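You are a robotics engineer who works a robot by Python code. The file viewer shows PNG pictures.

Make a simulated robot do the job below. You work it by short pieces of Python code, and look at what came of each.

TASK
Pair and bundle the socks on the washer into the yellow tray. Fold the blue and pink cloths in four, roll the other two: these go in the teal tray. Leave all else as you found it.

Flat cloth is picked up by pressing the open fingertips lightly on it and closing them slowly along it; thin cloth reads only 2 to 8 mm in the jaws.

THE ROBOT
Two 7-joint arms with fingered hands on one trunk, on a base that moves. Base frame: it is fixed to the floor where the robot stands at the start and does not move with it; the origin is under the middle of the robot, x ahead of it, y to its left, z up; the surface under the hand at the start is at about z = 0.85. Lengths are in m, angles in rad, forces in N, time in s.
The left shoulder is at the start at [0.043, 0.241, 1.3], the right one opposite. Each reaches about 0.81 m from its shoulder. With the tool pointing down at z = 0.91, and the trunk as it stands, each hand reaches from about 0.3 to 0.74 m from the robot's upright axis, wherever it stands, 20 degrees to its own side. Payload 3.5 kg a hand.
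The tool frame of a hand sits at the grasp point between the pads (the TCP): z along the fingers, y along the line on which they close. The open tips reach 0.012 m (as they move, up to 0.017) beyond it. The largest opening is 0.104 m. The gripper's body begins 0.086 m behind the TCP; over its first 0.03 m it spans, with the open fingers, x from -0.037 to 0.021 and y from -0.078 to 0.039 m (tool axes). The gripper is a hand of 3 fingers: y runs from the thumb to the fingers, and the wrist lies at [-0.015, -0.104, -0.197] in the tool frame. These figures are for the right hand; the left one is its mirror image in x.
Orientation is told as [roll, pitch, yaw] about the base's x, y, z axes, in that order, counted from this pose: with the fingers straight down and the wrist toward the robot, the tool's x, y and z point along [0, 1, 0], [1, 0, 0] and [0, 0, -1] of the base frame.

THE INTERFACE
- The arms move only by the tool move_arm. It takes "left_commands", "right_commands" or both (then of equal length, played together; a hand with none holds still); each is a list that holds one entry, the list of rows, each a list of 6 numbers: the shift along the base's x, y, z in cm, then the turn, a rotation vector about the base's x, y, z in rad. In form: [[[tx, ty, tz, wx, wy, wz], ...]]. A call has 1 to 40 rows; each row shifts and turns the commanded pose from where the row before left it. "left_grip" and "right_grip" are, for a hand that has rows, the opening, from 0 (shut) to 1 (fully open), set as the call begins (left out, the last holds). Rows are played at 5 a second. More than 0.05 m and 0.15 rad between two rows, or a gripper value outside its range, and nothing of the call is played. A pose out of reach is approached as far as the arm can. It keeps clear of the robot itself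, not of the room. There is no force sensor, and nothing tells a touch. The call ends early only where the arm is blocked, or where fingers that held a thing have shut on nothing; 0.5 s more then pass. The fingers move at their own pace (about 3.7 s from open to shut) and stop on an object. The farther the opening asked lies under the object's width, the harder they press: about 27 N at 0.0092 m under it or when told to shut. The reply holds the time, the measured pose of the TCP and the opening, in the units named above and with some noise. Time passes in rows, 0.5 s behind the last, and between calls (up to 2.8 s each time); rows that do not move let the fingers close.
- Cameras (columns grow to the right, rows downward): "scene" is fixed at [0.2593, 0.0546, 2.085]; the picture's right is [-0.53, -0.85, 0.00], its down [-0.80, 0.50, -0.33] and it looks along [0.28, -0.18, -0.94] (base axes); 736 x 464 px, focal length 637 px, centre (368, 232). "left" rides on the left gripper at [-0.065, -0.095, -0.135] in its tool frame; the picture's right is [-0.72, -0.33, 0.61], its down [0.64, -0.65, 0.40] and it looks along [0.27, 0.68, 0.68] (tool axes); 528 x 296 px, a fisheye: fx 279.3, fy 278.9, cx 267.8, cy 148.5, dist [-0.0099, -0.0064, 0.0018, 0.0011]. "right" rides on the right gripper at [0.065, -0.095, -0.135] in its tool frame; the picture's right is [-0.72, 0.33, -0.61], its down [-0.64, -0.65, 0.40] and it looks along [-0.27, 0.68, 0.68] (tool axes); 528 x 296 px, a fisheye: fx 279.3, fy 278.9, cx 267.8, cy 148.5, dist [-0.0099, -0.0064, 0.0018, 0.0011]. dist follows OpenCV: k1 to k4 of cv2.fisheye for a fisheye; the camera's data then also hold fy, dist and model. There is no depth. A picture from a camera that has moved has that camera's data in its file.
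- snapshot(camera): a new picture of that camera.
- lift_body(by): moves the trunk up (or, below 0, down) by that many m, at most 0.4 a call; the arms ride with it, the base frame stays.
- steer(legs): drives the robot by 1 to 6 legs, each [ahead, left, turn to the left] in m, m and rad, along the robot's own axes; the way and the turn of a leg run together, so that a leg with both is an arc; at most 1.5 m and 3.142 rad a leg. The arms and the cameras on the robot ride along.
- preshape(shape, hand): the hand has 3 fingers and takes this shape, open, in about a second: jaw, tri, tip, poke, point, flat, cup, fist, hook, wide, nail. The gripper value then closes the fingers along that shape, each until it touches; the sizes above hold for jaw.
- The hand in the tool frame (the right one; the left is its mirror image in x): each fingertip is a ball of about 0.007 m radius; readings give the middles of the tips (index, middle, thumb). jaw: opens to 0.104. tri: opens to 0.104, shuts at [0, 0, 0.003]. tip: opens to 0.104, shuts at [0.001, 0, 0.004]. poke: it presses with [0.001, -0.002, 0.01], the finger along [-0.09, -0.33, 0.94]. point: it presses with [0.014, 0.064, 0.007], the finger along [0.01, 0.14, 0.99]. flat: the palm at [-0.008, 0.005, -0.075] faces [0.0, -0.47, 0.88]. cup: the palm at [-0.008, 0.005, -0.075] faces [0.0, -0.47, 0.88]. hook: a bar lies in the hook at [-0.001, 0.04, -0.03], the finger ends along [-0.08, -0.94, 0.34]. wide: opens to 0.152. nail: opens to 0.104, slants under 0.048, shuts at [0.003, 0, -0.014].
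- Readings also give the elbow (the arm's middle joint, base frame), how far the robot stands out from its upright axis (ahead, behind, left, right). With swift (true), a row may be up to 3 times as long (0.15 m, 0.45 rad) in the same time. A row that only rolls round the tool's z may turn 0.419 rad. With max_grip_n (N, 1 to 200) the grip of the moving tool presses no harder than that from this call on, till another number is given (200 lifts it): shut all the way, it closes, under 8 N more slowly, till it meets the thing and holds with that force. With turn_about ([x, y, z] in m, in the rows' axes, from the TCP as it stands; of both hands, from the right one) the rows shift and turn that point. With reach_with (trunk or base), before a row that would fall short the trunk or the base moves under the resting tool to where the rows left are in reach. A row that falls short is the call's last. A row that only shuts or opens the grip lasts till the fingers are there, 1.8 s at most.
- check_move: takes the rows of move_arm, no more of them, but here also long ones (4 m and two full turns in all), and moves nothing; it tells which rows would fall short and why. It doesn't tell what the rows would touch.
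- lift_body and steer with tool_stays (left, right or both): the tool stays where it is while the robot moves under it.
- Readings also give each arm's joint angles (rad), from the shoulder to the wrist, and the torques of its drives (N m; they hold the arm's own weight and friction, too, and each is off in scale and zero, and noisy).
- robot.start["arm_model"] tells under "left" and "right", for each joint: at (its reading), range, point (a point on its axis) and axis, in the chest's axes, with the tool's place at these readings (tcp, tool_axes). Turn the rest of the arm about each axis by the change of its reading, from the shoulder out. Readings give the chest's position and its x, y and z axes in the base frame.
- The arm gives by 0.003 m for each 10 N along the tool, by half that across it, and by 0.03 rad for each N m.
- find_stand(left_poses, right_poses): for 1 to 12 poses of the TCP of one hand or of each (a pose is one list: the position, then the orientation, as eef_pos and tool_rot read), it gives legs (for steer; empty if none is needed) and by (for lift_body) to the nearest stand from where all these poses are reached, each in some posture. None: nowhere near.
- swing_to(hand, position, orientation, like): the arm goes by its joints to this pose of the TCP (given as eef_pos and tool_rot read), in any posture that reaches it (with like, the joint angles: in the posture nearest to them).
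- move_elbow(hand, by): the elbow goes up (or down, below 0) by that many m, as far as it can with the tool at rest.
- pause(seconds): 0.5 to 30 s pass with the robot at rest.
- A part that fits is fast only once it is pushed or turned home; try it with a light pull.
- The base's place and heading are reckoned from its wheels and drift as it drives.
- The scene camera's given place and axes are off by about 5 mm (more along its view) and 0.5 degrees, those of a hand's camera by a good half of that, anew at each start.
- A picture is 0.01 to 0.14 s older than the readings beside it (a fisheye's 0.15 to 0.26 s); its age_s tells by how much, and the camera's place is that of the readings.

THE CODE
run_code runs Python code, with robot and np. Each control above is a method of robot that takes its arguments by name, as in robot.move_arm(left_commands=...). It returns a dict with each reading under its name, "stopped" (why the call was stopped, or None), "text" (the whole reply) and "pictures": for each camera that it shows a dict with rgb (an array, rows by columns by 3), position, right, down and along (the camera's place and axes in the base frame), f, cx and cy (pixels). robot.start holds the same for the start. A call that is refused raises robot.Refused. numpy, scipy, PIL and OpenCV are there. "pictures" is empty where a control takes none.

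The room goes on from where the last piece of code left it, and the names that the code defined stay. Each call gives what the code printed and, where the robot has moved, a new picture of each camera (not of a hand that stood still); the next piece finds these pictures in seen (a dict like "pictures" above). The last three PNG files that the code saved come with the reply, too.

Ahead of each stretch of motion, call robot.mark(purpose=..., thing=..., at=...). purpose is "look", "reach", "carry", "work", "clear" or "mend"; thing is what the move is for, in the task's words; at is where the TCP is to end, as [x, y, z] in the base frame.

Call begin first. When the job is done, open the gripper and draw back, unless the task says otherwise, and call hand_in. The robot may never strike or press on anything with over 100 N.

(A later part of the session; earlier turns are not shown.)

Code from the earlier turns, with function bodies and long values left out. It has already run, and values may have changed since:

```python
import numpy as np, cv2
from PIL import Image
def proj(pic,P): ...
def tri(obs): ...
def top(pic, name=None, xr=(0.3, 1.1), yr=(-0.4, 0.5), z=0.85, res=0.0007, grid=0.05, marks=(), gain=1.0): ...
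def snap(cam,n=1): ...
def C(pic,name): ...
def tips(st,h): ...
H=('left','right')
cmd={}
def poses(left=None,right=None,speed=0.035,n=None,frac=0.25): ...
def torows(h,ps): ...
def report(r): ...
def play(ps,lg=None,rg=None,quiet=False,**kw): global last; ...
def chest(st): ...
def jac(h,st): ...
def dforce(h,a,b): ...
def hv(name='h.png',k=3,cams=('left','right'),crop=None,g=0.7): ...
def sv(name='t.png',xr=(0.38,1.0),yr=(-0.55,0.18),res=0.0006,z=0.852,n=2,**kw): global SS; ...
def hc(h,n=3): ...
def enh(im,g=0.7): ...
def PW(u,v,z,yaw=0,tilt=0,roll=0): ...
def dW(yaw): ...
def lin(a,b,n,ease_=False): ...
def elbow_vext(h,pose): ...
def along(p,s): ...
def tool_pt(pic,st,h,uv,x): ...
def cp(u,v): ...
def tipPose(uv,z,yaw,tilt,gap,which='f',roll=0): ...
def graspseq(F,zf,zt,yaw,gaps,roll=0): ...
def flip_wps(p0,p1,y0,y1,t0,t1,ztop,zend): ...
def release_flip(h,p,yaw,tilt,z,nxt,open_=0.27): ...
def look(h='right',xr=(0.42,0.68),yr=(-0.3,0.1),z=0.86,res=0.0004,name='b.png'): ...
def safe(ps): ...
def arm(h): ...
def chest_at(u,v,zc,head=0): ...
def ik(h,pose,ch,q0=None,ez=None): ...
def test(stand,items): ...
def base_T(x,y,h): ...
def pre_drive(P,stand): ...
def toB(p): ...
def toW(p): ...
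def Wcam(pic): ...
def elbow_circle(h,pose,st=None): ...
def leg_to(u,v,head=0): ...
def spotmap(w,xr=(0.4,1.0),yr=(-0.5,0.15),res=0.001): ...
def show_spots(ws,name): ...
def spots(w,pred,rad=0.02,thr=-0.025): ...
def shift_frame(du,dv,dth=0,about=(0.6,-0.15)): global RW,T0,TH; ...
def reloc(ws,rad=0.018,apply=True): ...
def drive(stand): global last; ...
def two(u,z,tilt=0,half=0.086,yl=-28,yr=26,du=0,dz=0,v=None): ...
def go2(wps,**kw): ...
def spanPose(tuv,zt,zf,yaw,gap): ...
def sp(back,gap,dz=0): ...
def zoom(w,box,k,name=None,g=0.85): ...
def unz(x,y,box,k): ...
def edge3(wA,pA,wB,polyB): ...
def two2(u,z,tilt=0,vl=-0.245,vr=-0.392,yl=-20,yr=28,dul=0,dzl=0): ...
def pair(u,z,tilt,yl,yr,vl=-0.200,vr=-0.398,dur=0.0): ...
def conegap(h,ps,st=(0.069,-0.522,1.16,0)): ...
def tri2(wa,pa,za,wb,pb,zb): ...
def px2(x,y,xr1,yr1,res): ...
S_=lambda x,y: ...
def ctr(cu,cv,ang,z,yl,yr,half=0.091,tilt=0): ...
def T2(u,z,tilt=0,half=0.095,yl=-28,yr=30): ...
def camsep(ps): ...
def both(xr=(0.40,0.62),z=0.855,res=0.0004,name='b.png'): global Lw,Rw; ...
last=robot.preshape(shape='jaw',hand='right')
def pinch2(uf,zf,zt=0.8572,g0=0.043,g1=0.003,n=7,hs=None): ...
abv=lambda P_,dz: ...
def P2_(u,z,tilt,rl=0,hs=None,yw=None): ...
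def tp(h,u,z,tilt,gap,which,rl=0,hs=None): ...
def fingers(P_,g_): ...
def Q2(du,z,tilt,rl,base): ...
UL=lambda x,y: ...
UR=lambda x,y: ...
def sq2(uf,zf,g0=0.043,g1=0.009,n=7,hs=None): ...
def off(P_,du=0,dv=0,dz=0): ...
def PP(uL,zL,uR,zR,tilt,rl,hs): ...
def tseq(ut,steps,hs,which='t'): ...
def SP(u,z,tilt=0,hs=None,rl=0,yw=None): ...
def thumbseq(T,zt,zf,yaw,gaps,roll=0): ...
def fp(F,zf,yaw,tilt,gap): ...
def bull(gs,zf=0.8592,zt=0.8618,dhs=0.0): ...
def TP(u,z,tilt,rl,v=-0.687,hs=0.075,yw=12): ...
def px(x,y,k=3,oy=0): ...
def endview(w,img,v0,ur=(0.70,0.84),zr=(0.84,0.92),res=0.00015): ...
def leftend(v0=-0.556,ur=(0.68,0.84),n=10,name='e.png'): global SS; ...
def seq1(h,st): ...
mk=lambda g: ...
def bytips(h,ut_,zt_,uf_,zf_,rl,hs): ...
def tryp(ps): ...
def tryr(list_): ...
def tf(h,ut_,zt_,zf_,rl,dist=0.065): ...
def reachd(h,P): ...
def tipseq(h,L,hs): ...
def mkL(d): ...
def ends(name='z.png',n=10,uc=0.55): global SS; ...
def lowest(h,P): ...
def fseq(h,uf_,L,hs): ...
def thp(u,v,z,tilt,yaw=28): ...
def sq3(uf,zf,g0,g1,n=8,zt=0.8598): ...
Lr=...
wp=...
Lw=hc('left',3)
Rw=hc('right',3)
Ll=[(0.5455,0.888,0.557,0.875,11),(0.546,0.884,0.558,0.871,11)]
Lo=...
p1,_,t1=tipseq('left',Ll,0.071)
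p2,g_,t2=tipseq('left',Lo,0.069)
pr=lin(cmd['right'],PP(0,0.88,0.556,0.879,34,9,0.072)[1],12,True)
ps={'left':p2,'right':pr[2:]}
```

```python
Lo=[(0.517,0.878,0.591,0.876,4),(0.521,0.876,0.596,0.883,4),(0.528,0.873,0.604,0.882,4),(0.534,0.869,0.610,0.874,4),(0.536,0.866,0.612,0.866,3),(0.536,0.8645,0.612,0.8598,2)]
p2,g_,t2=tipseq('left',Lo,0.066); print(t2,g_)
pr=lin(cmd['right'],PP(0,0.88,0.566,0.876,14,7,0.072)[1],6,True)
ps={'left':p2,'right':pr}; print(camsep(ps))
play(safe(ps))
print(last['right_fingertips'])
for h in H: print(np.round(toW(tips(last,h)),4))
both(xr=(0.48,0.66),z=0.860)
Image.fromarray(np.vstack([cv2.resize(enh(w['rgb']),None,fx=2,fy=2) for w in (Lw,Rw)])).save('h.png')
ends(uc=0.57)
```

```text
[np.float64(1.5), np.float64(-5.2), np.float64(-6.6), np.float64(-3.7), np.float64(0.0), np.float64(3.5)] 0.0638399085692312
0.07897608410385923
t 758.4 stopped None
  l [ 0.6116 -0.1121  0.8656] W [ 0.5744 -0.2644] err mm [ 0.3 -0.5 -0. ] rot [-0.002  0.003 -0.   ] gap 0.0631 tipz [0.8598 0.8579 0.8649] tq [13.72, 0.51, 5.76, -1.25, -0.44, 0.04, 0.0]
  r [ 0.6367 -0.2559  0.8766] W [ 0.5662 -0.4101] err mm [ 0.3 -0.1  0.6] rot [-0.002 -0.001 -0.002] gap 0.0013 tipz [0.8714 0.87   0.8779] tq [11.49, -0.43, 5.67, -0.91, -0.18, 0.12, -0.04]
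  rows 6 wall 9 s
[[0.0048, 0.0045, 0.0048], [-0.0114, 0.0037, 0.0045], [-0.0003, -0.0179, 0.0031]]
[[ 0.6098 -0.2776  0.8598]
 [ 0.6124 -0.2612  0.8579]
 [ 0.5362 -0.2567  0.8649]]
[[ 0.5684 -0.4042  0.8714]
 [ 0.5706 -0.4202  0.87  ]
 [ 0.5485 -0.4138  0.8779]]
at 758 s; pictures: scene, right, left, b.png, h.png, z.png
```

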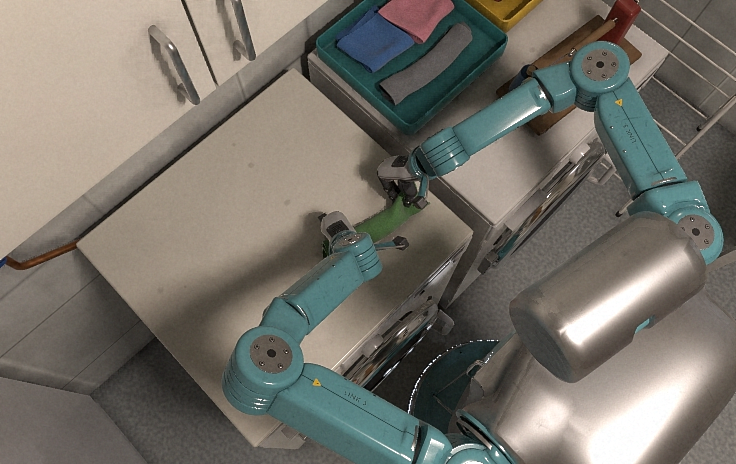

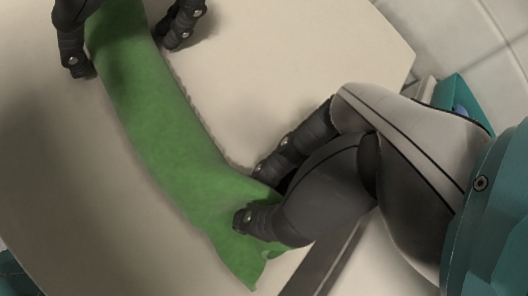

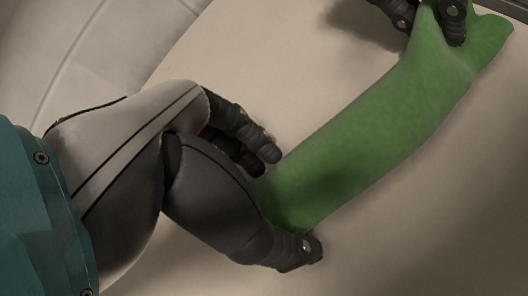

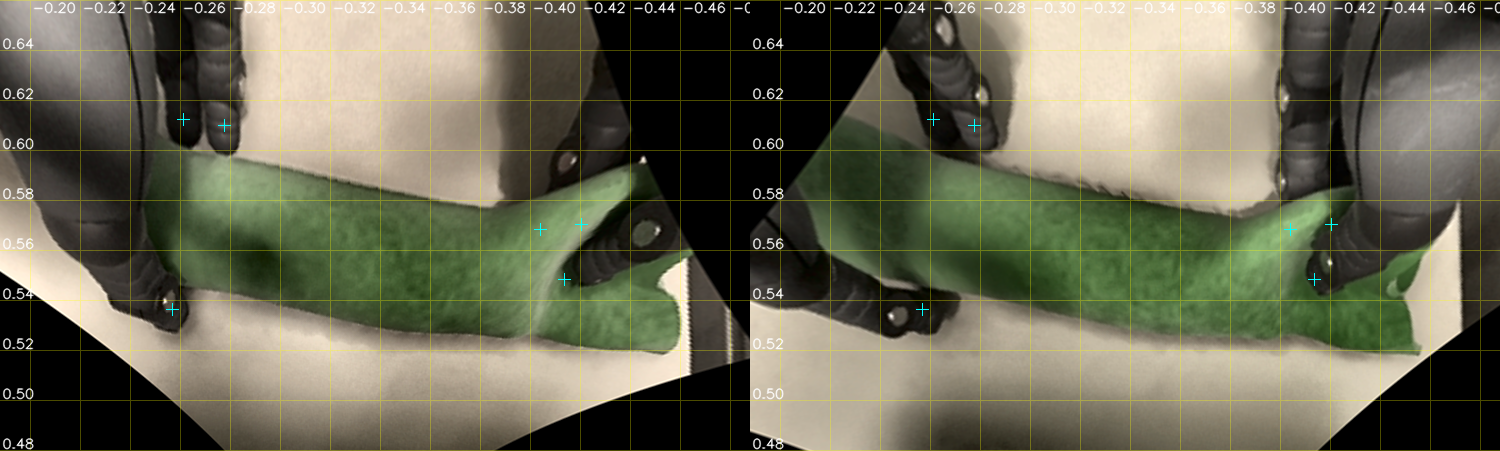

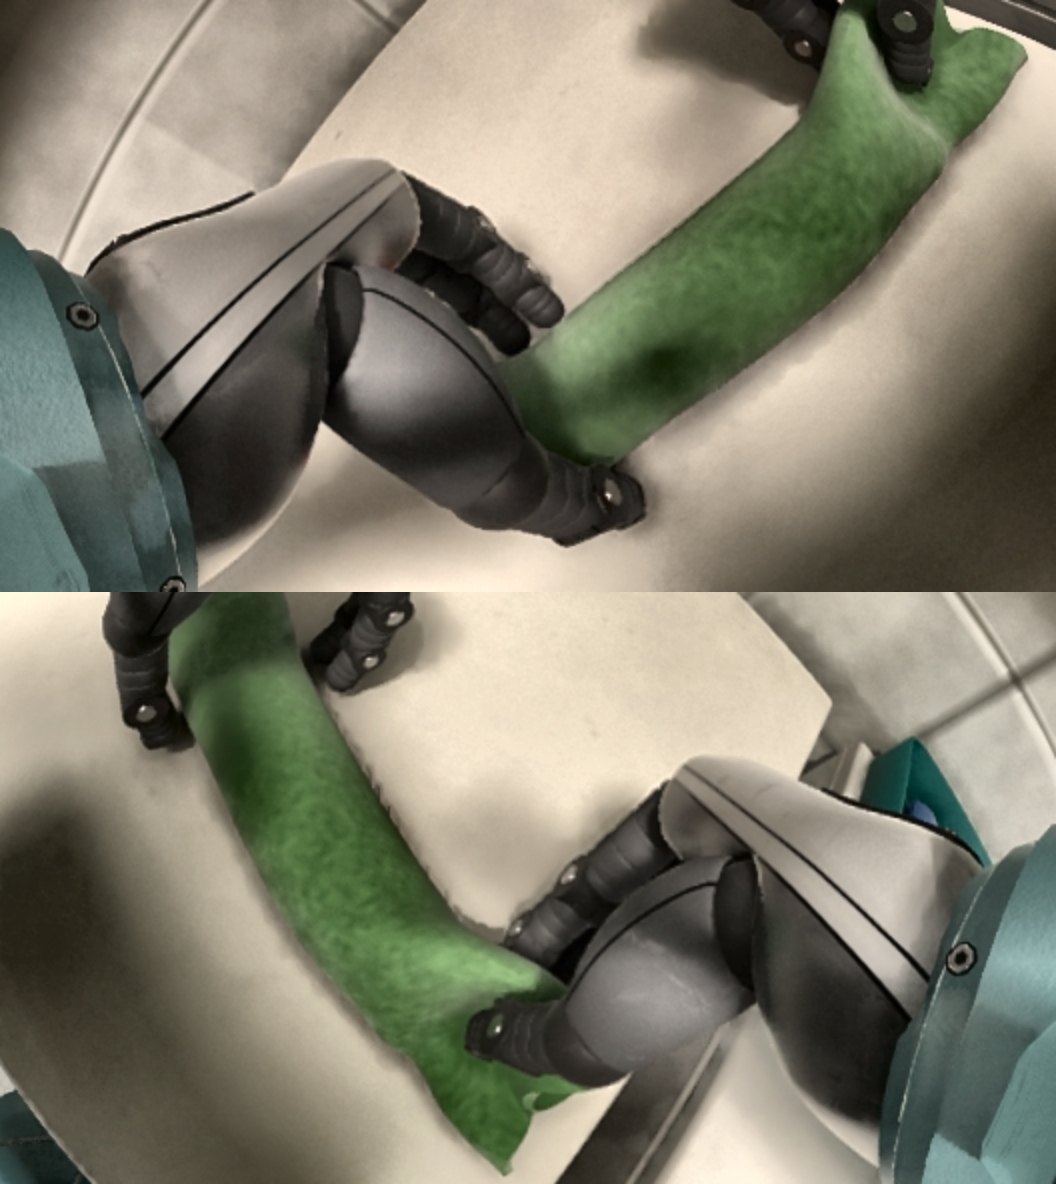

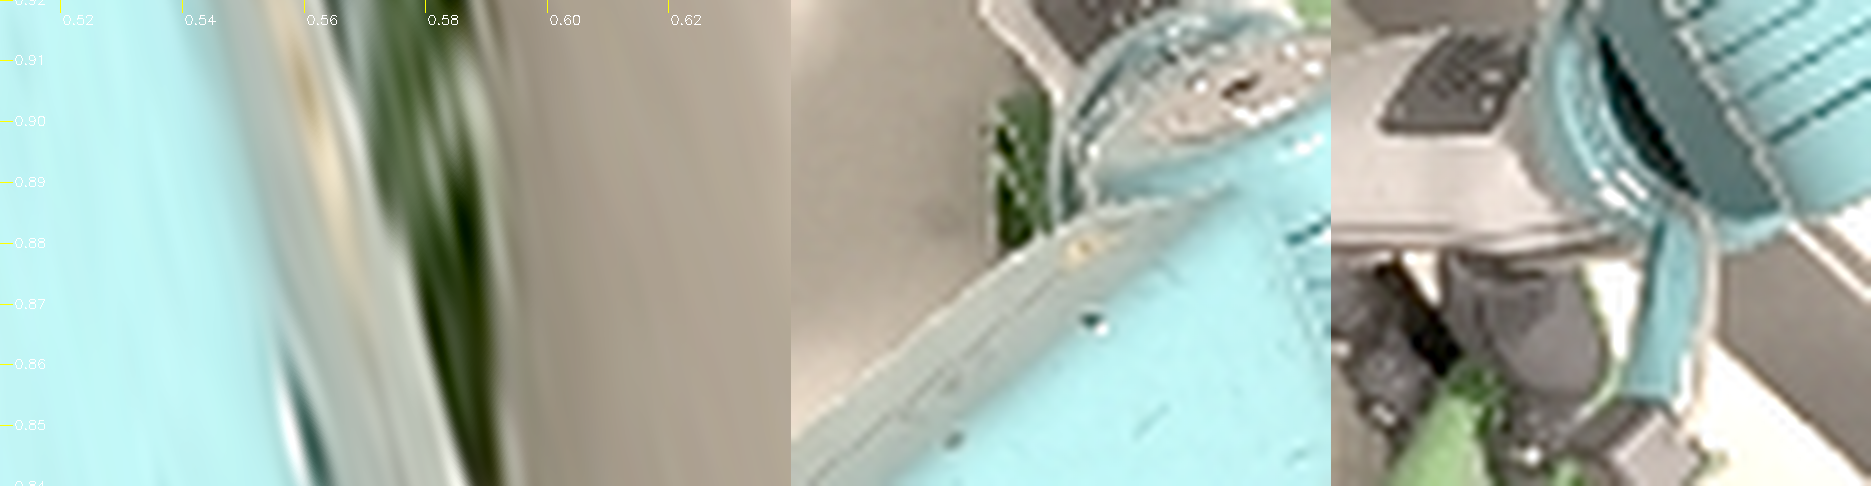

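```python
ds=np.linspace(0.072,0.028,9)
Lo=[(0.571-d/2,0.8645,0.571+d/2,0.8610,3) for d in ds]
p2,g_,t2=tipseq('left',Lo,0.068); print(t2)
play(safe({'left':p2+[p2[-1]]}),lg=0,max_grip_n=9)
print(last['left_fingertips'],last['right_fingertips'])
Lw=hc('left',3); Rw=hc('right',3)
Image.fromarray(np.vstack([cv2.resize(enh(w['rgb']),None,fx=2,fy=2) for w in (Lw,Rw)])).save('h.png')
ends(uc=0.57)
```

```text
[np.float64(2.7), np.float64(2.9), np.float64(3.2), np.float64(3.5), np.float64(3.9), np.float64(4.4), np.float64(5.0), np.float64(5.8), np.float64(7.0)]
t 761.6 stopped None
  l [ 0.6094 -0.1155  0.8669] W [ 0.5715 -0.2672] err mm [ 0.1 -0.2  0.7] rot [ 0.001  0.    -0.002] gap 0.0104 tipz [0.863  0.8616 0.8675] tq [12.84, 0.24, 4.43, -1.51, -0.23, -0.37, -0.04]
  r [ 0.6367 -0.2558  0.8766] W [ 0.5663 -0.41  ] err mm [0.3 0.  0.6] rot [-0.002 -0.001 -0.002] gap 0.0013 tipz [0.8714 0.87   0.8779] tq [11.77, 0.14, 5.49, -0.64, -0.26, -0.01, -0.03]
  rows 10 wall 18 s
[[-0.0057, 0.0068, 0.0034], [0.0119, 0.0046, 0.0042], [-0.0001, -0.0184, 0.0017]] [[0.0048, 0.0045, 0.0048], [-0.0114, 0.0037, 0.0045], [-0.0003, -0.0179, 0.0031]]
at 762 s; pictures: scene, left, h.png, z.png
```

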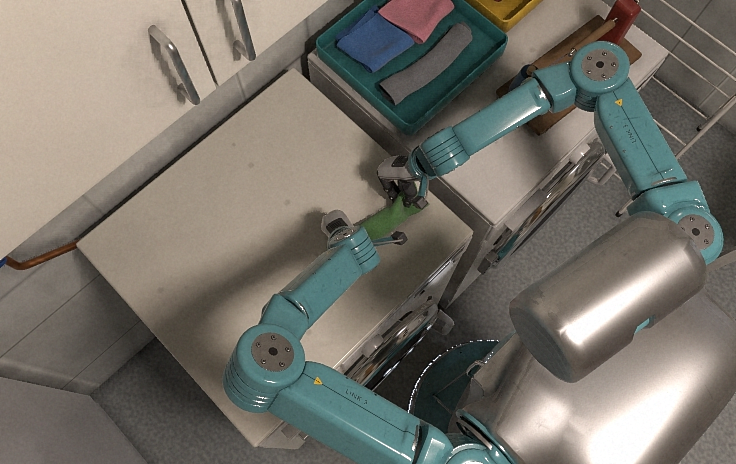

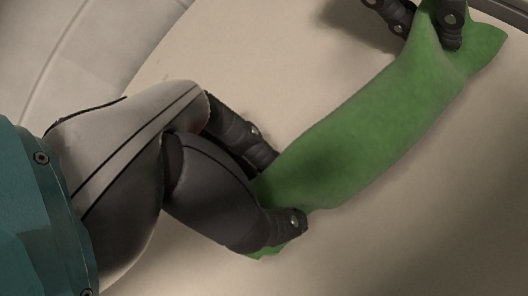

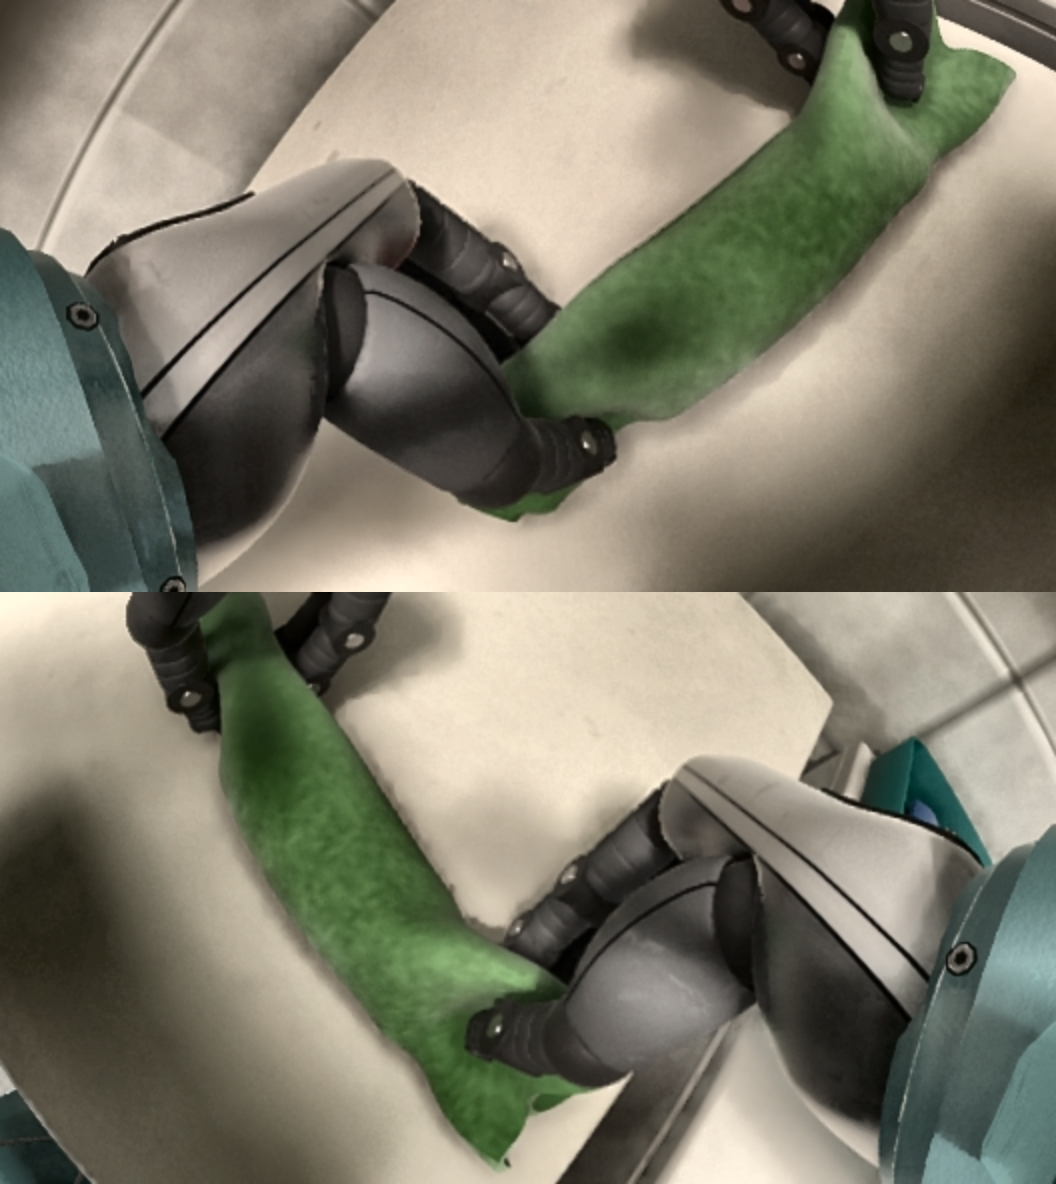

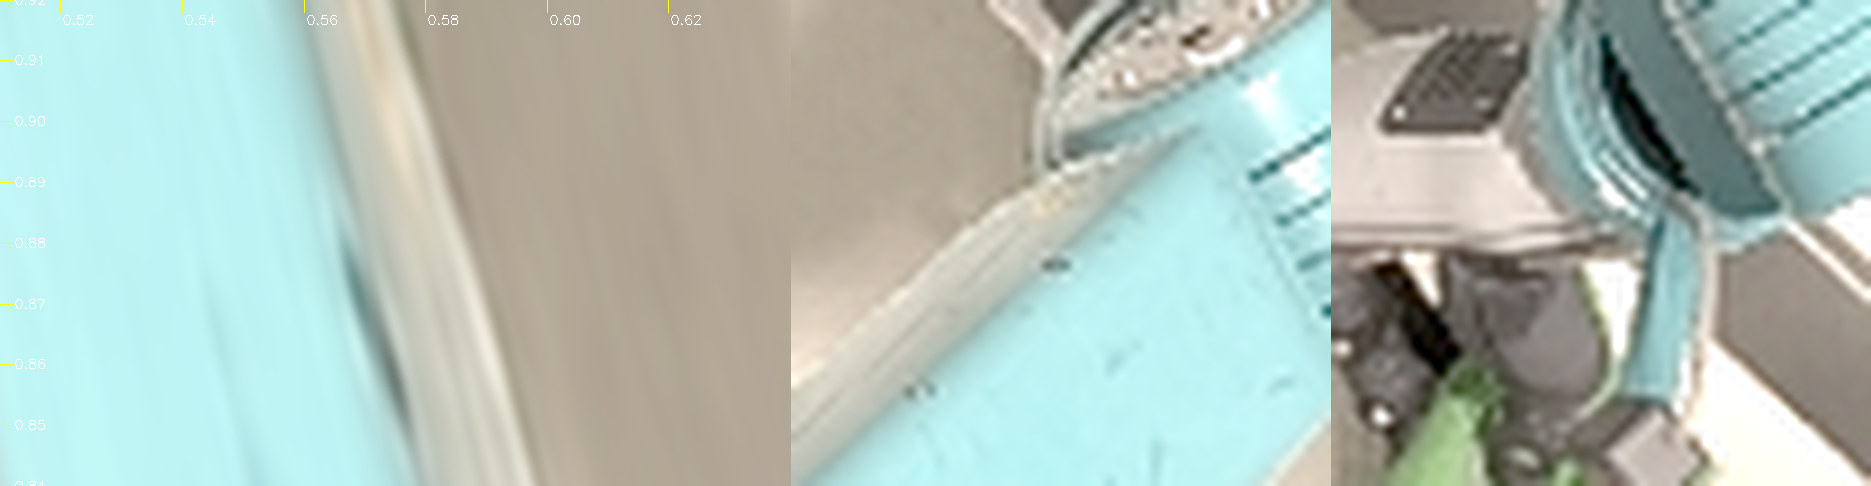

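```python
def GP(u,z,tl,tr,v,hs=0.071,dz=0.008,du=-0.002,rl=5):
    return PW(u,v+hs,z,-12,tl,-rl),PW(u+du,v-hs,z+dz,12,tr,rl)
st=(0.066,-0.680,1.16,0)
Phi=GP(0.725,0.970,0,4,-0.682)
pre=[pre_drive(P,st) for P in Phi]; print([toW(p[0]) for p in pre])
robot.mark(purpose='carry',thing='green cloth (rolled)',at=[float(x) for x in (Phi[0][0]+Phi[1][0])/2])
w1=GP(0.574,0.890,5,11,-0.339); w2=GP(0.61,0.95,2,7,-0.339); w3=GP(0.68,0.97,0,4,-0.339)
ps=poses([w1[0],w2[0],w3[0],pre[0]],[w1[1],w2[1],w3[1],pre[1]],n=13); safe(ps); play(ps)
print(last['left_fingertips'],last['right_fingertips'])
Lw=hc('left',3); Rw=hc('right',3)
Image.fromarray(np.vstack([cv2.resize(enh(w['rgb']),None,fx=2,fy=2) for w in (Lw,Rw)])).save('h.png')
SS=Wcam(C(snap('scene',8),'scene')); c_=proj(SS,np.array([[0.72,-0.22,0.97]])).astype(int)[0]
zoom(SS,(c_[0]-50,c_[1]-70,c_[0]+130,c_[1]+45),7,'z.png',g=0.6);
```

```text
[array([ 0.7313, -0.2661,  0.97  ]), array([ 0.7297, -0.4081,  0.978 ])]
t 764.7 stopped None
  l [ 0.7651 -0.0784  0.9701] W [ 0.7315 -0.2664] err mm [ 0.3 -0.2  0.1] rot [-0.004  0.004  0.002] gap 0.0101 tipz [0.9672 0.9648 0.9685] tq [16.06, 0.07, 6.01, -2.38, -0.35, 0.48, 0.1]
  r [ 0.7963 -0.2165  0.9774] W [ 0.7306 -0.4079] err mm [ 0.8  0.4 -0.6] rot [-0.006 -0.    -0.001] gap 0.0013 tipz [0.9733 0.9715 0.9756] tq [15.31, 0.59, 5.72, -0.9, -0.28, 0.47, 0.05]
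  rows 13 wall 17 s
[[-0.0057, 0.0068, 0.0034], [0.0119, 0.0046, 0.0042], [-0.0001, -0.0184, 0.0017]] [[0.0048, 0.0048, 0.0042], [-0.011, 0.004, 0.0047], [-0.0003, -0.0179, 0.0031]]
at 765 s; pictures: scene, right, left, h.png, z.png
```

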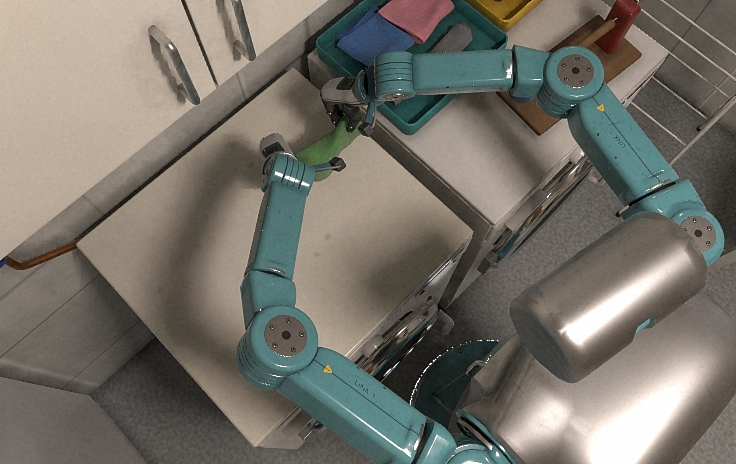

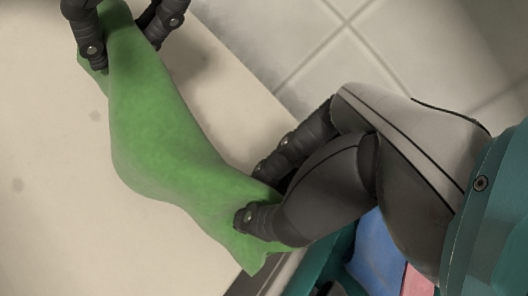

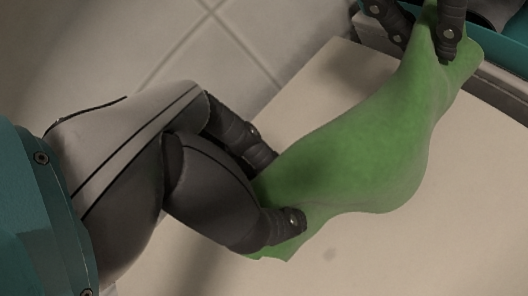

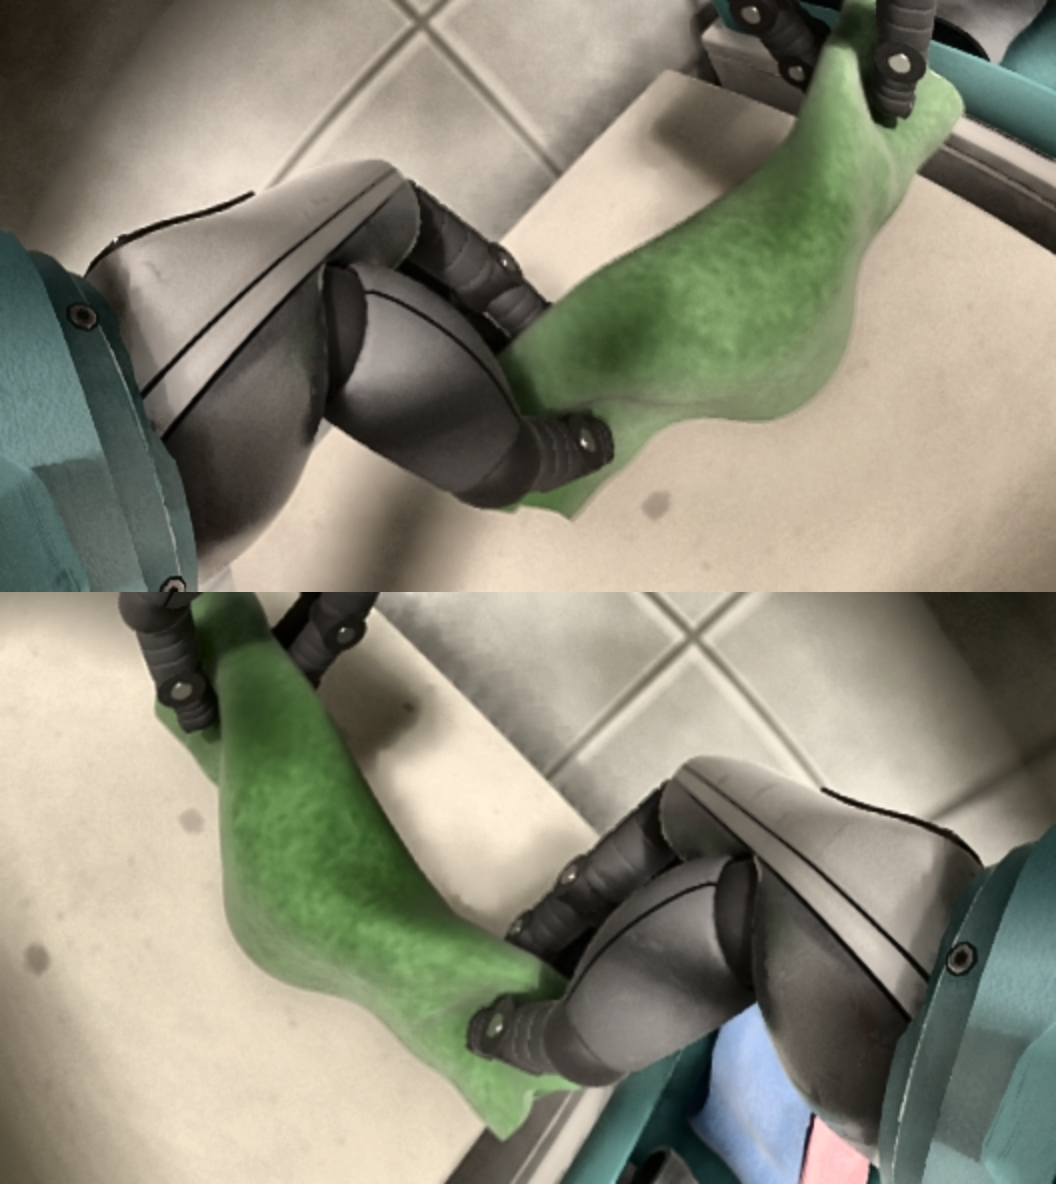

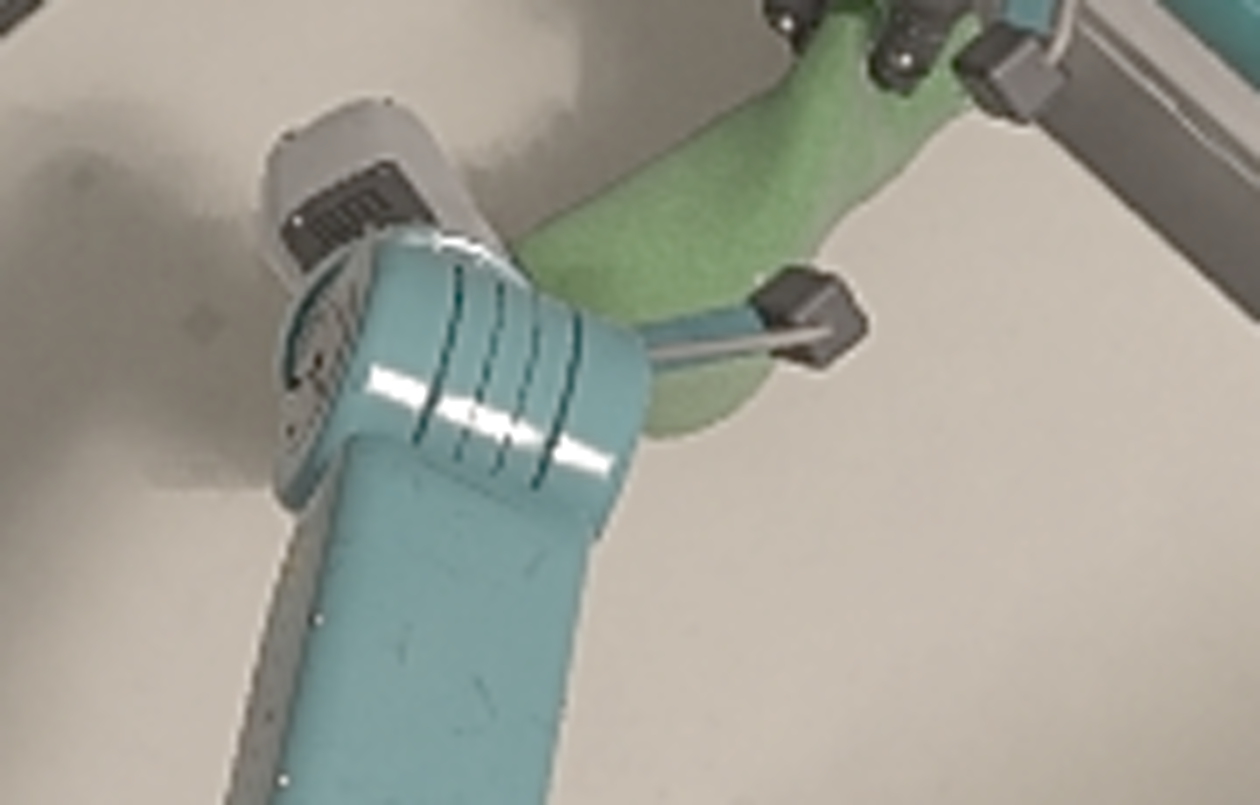

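```python
print('Lcorner',tri([(Lw,570/2,518/2),(Rw,157/2,(708-592)/2)]))
print('Rcorner',tri([(Lw,962/2,112/2),(Rw,500/2,(1138-592)/2)]))
def gmask(w):
    a=w['rgb'].astype(float); return ((a[...,1]>a[...,0]*1.12)&(a[...,1]>a[...,2]*1.35)).astype(np.uint8)
ml,mr=gmask(Lw),gmask(Rw)
# visual hull slices
SS=Wcam(C(snap('scene',4),'scene'))
ims=[]
for v in (-0.245,-0.29,-0.32,-0.35,-0.38,-0.43):
    U,Z=np.meshgrid(np.arange(0.65,0.78,0.0005),np.arange(1.01,0.88,-0.0005)); P3=np.stack([U,np.full_like(U,v),Z],-1)
    ch=[]
    for w,m in ((Lw,ml),(Rw,mr),(SS,gmask(SS))):
        uv=proj(w,P3).astype(np.float32); ch.append(cv2.remap(m*200,uv[...,0],uv[...,1],cv2.INTER_LINEAR))
    im=np.stack(ch,-1).astype(np.uint8).copy()
    for u in np.arange(0.66,0.78,0.02): x=int((u-0.65)/0.0005); cv2.line(im,(x,0),(x,259),(90,90,90),1); cv2.putText(im,'%.2f'%u,(x+1,255),0,0.35,(255,255,255),1)
    for z in np.arange(0.90,1.01,0.02): y=int((1.01-z)/0.0005); cv2.line(im,(0,y),(259,y),(90,90,90),1); cv2.putText(im,'%.2f'%z,(1,y-1),0,0.35,(255,255,255),1)
    cv2.putText(im,'v%.3f'%v,(190,14),0,0.4,(255,255,255),1); ims.append(im)
Image.fromarray(cv2.resize(np.vstack([np.hstack(ims[:3]),np.hstack(ims[3:])]),None,fx=2,fy=2)).save('y.png')
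```

```text
Lcorner (array([ 0.7103, -0.2355,  0.9411]), [0.0006, 0.0006])
Rcorner (array([ 0.7022, -0.4509,  0.9371]), [0.0002, 0.0002])
at 765 s; pictures: y.png
```

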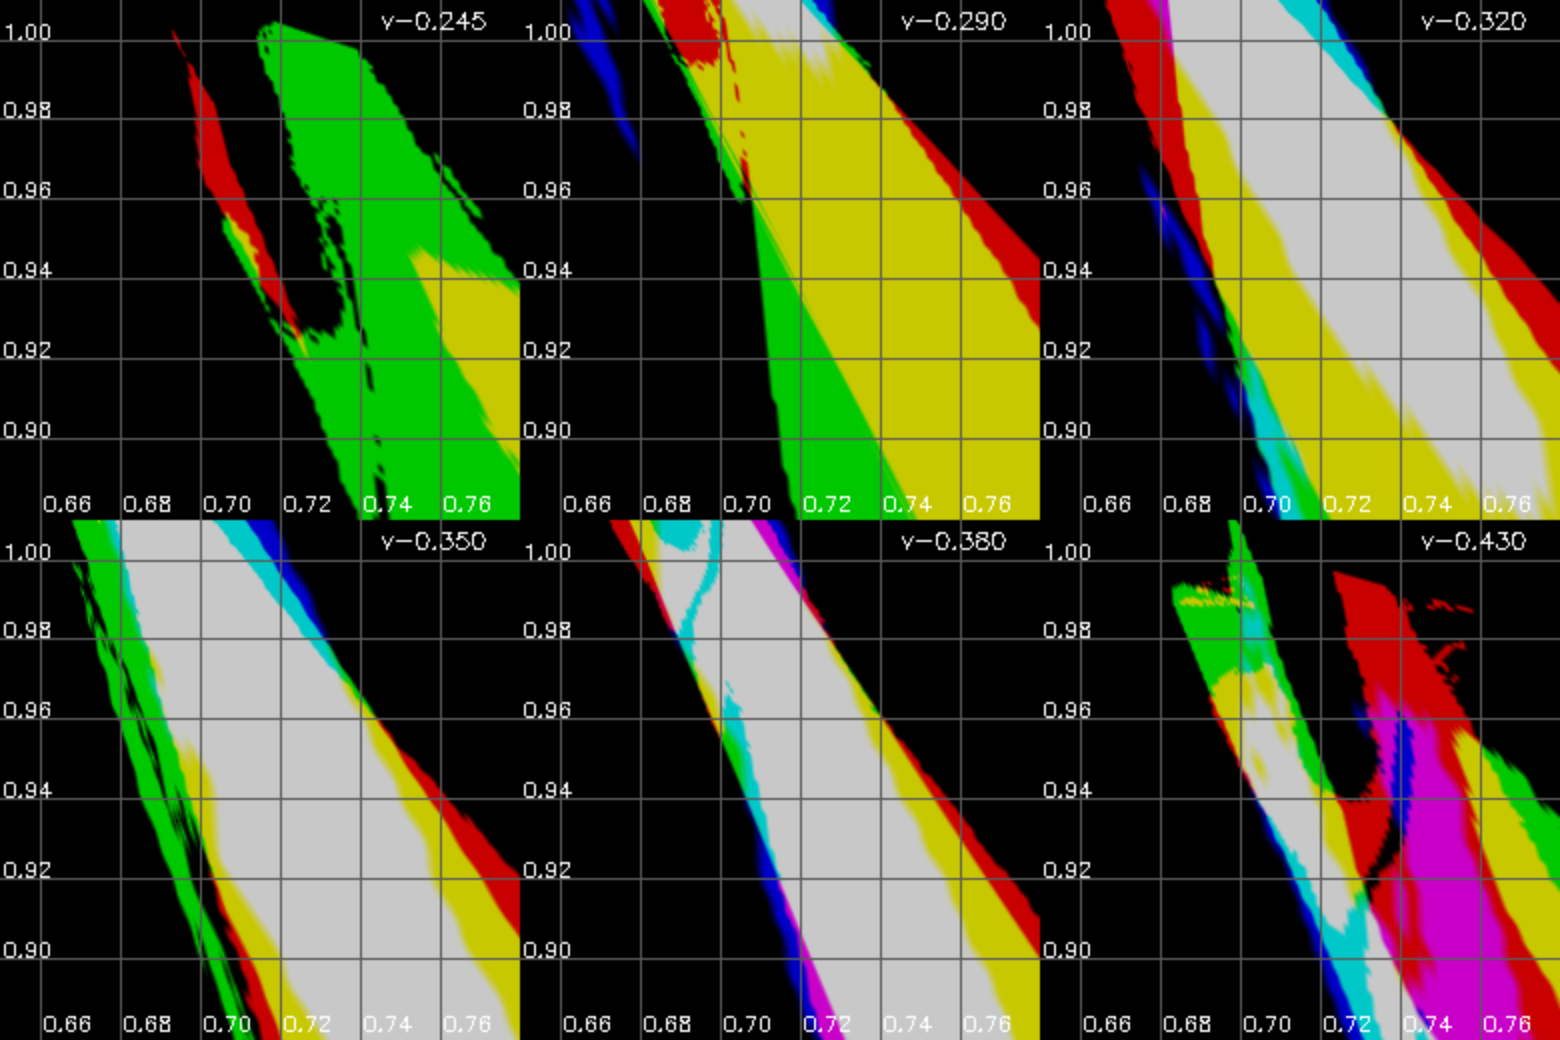

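```python
SS0=SS
drive(st)
vc=-0.684
Lw=hc('left',3);Rw=hc('right',3)
SS=Wcam(C(snap('scene',2),'scene'))
ims=[]
for w in (SS,Lw,Rw):
    e_=dict(w); e_['rgb']=enh(w['rgb']); ims.append(top(e_,None,xr=(0.62,0.98),yr=(-0.89,-0.49),z=0.897,res=0.00065,grid=0.02))
Image.fromarray(np.hstack(ims)).save('b.png')
Image.fromarray(np.vstack([cv2.resize(enh(w['rgb']),None,fx=2,fy=2) for w in (Lw,Rw)])).save('h.png')
```

```text
t 771.6 stopped None
  l [ 0.8332 -0.4124  0.9697] W [ 0.7221 -0.6071] err mm [0. 0. 0.] rot [0. 0. 0.] gap 0.0101 tipz [0.9668 0.9644 0.9681] tq [16.23, 0.2, 6.0, -2.72, -0.3, 0.38, 0.06]
  r [ 0.8636 -0.5515  0.9775] W [ 0.7202 -0.7495] err mm [0. 0. 0.] rot [0. 0. 0.] gap 0.0013 tipz [0.9734 0.9716 0.9756] tq [15.45, 0.09, 5.75, -1.22, -0.2, 0.42, 0.02]
base [ 0.0628 -0.6776 -0.    ] -0.21421965309120805 elbows [ 0.4287 -0.3669  1.23  ] [ 0.433  -0.9881  1.187 ] [[-0.0057, 0.0068, 0.0034], [0.0119, 0.0046, 0.0042], [-0.0001, -0.0184, 0.0017]] [[0.0048, 0.0048, 0.0042], [-0.011, 0.004, 0.0047], [-0.0003, -0.0179, 0.0031]]
at 772 s; pictures: scene, right, left, b.png, h.png
```

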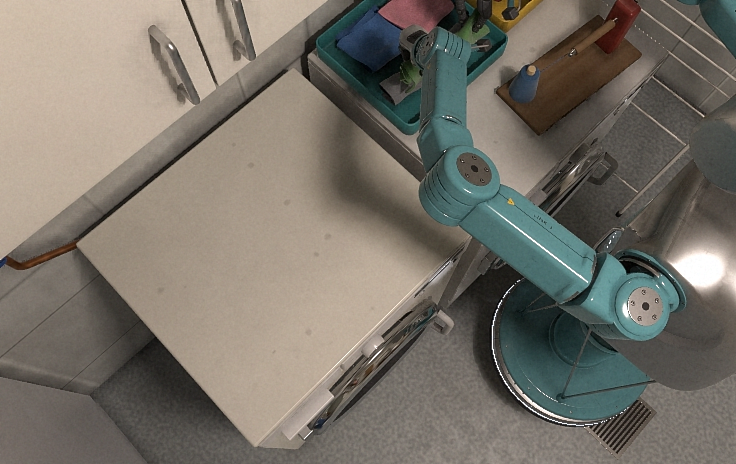

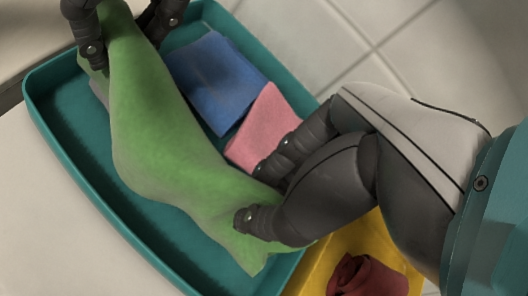

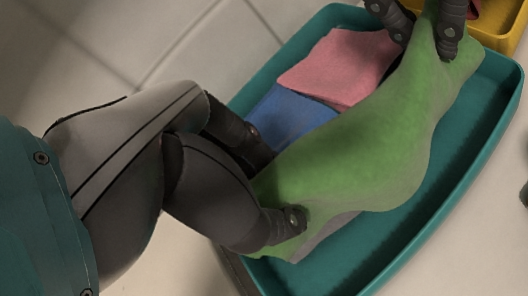

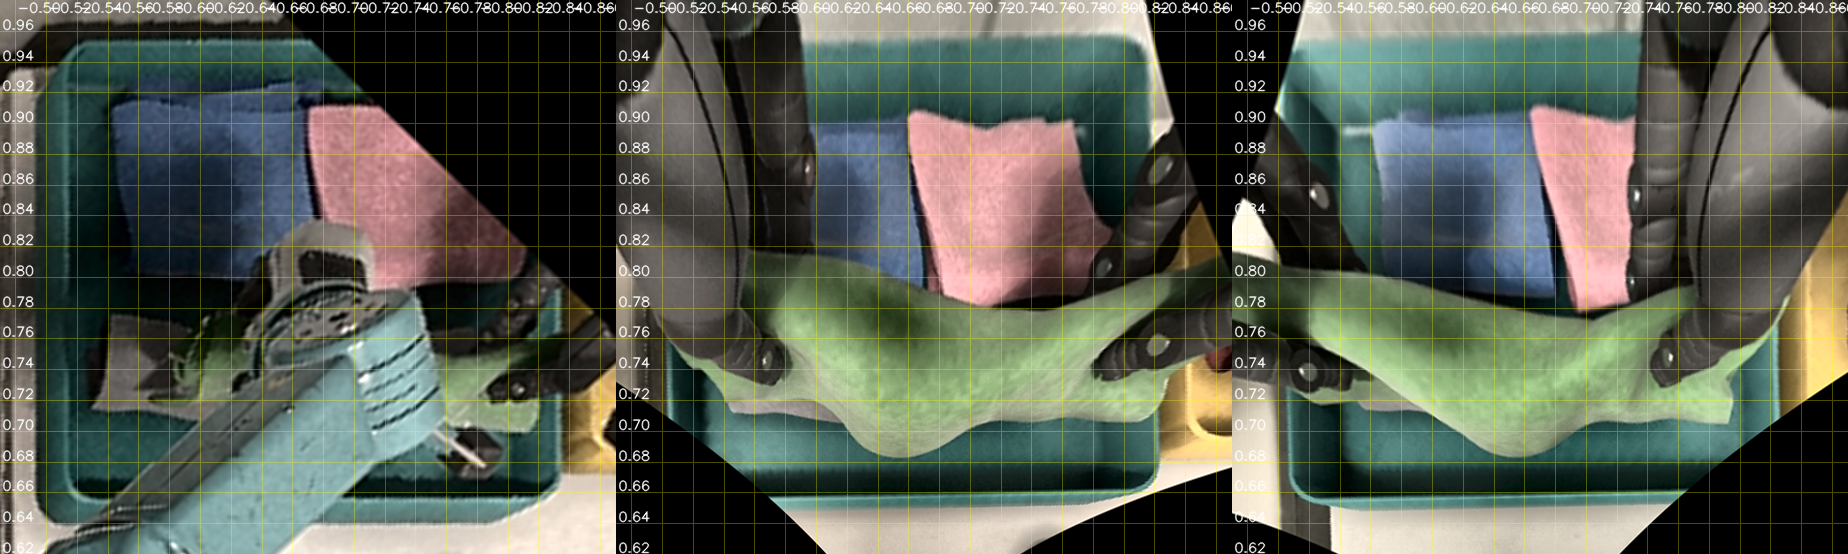

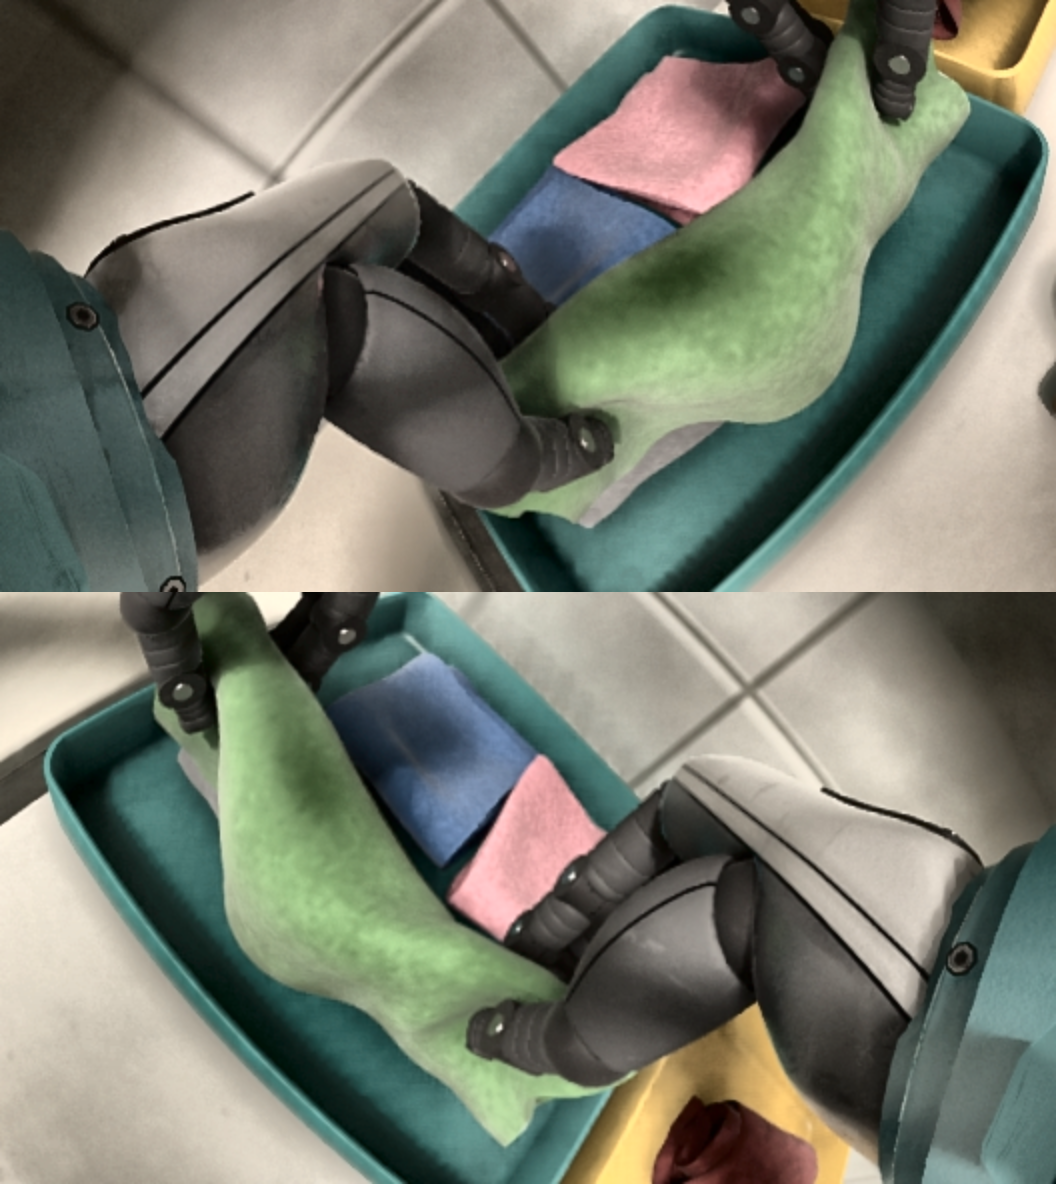

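```python
sv('t.png',xr=(0.62,0.98),yr=(-0.90,-0.48),z=0.87,res=0.0005,n=4,grid=0.02)
Lw=hc('left',3); Rw=hc('right',3)
Image.fromarray(np.hstack([cv2.resize(enh(Lw['rgb']),None,fx=1.8,fy=1.8,interpolation=cv2.INTER_CUBIC),cv2.resize(enh(Rw['rgb']),None,fx=1.8,fy=1.8,interpolation=cv2.INTER_CUBIC)])).save('h.png')
Image.fromarray(cv2.resize(SS['rgb'],None,fx=2,fy=2,interpolation=cv2.INTER_CUBIC)).save('s.png')
report(last)
for h in H: print(h,toW(tips(last,h)).round(4))
```

```text
t 771.6 stopped None
  l [ 0.8332 -0.4124  0.9697] W [ 0.7221 -0.6071] err mm [0. 0. 0.] rot [0. 0. 0.] gap 0.0101 tipz [0.9668 0.9644 0.9681] tq [16.23, 0.2, 6.0, -2.72, -0.3, 0.38, 0.06]
  r [ 0.8636 -0.5515  0.9775] W [ 0.7202 -0.7495] err mm [0. 0. 0.] rot [0. 0. 0.] gap 0.0013 tipz [0.9734 0.9716 0.9756] tq [15.45, 0.09, 5.75, -1.22, -0.2, 0.42, 0.02]
left [[ 0.7275 -0.6144  0.9668]
 [ 0.729  -0.5968  0.9644]
 [ 0.7041 -0.6035  0.9681]]
right [[ 0.7236 -0.7435  0.9734]
 [ 0.7259 -0.7591  0.9716]
 [ 0.7025 -0.7532  0.9756]]
at 772 s; pictures: t.png, h.png, s.png
```

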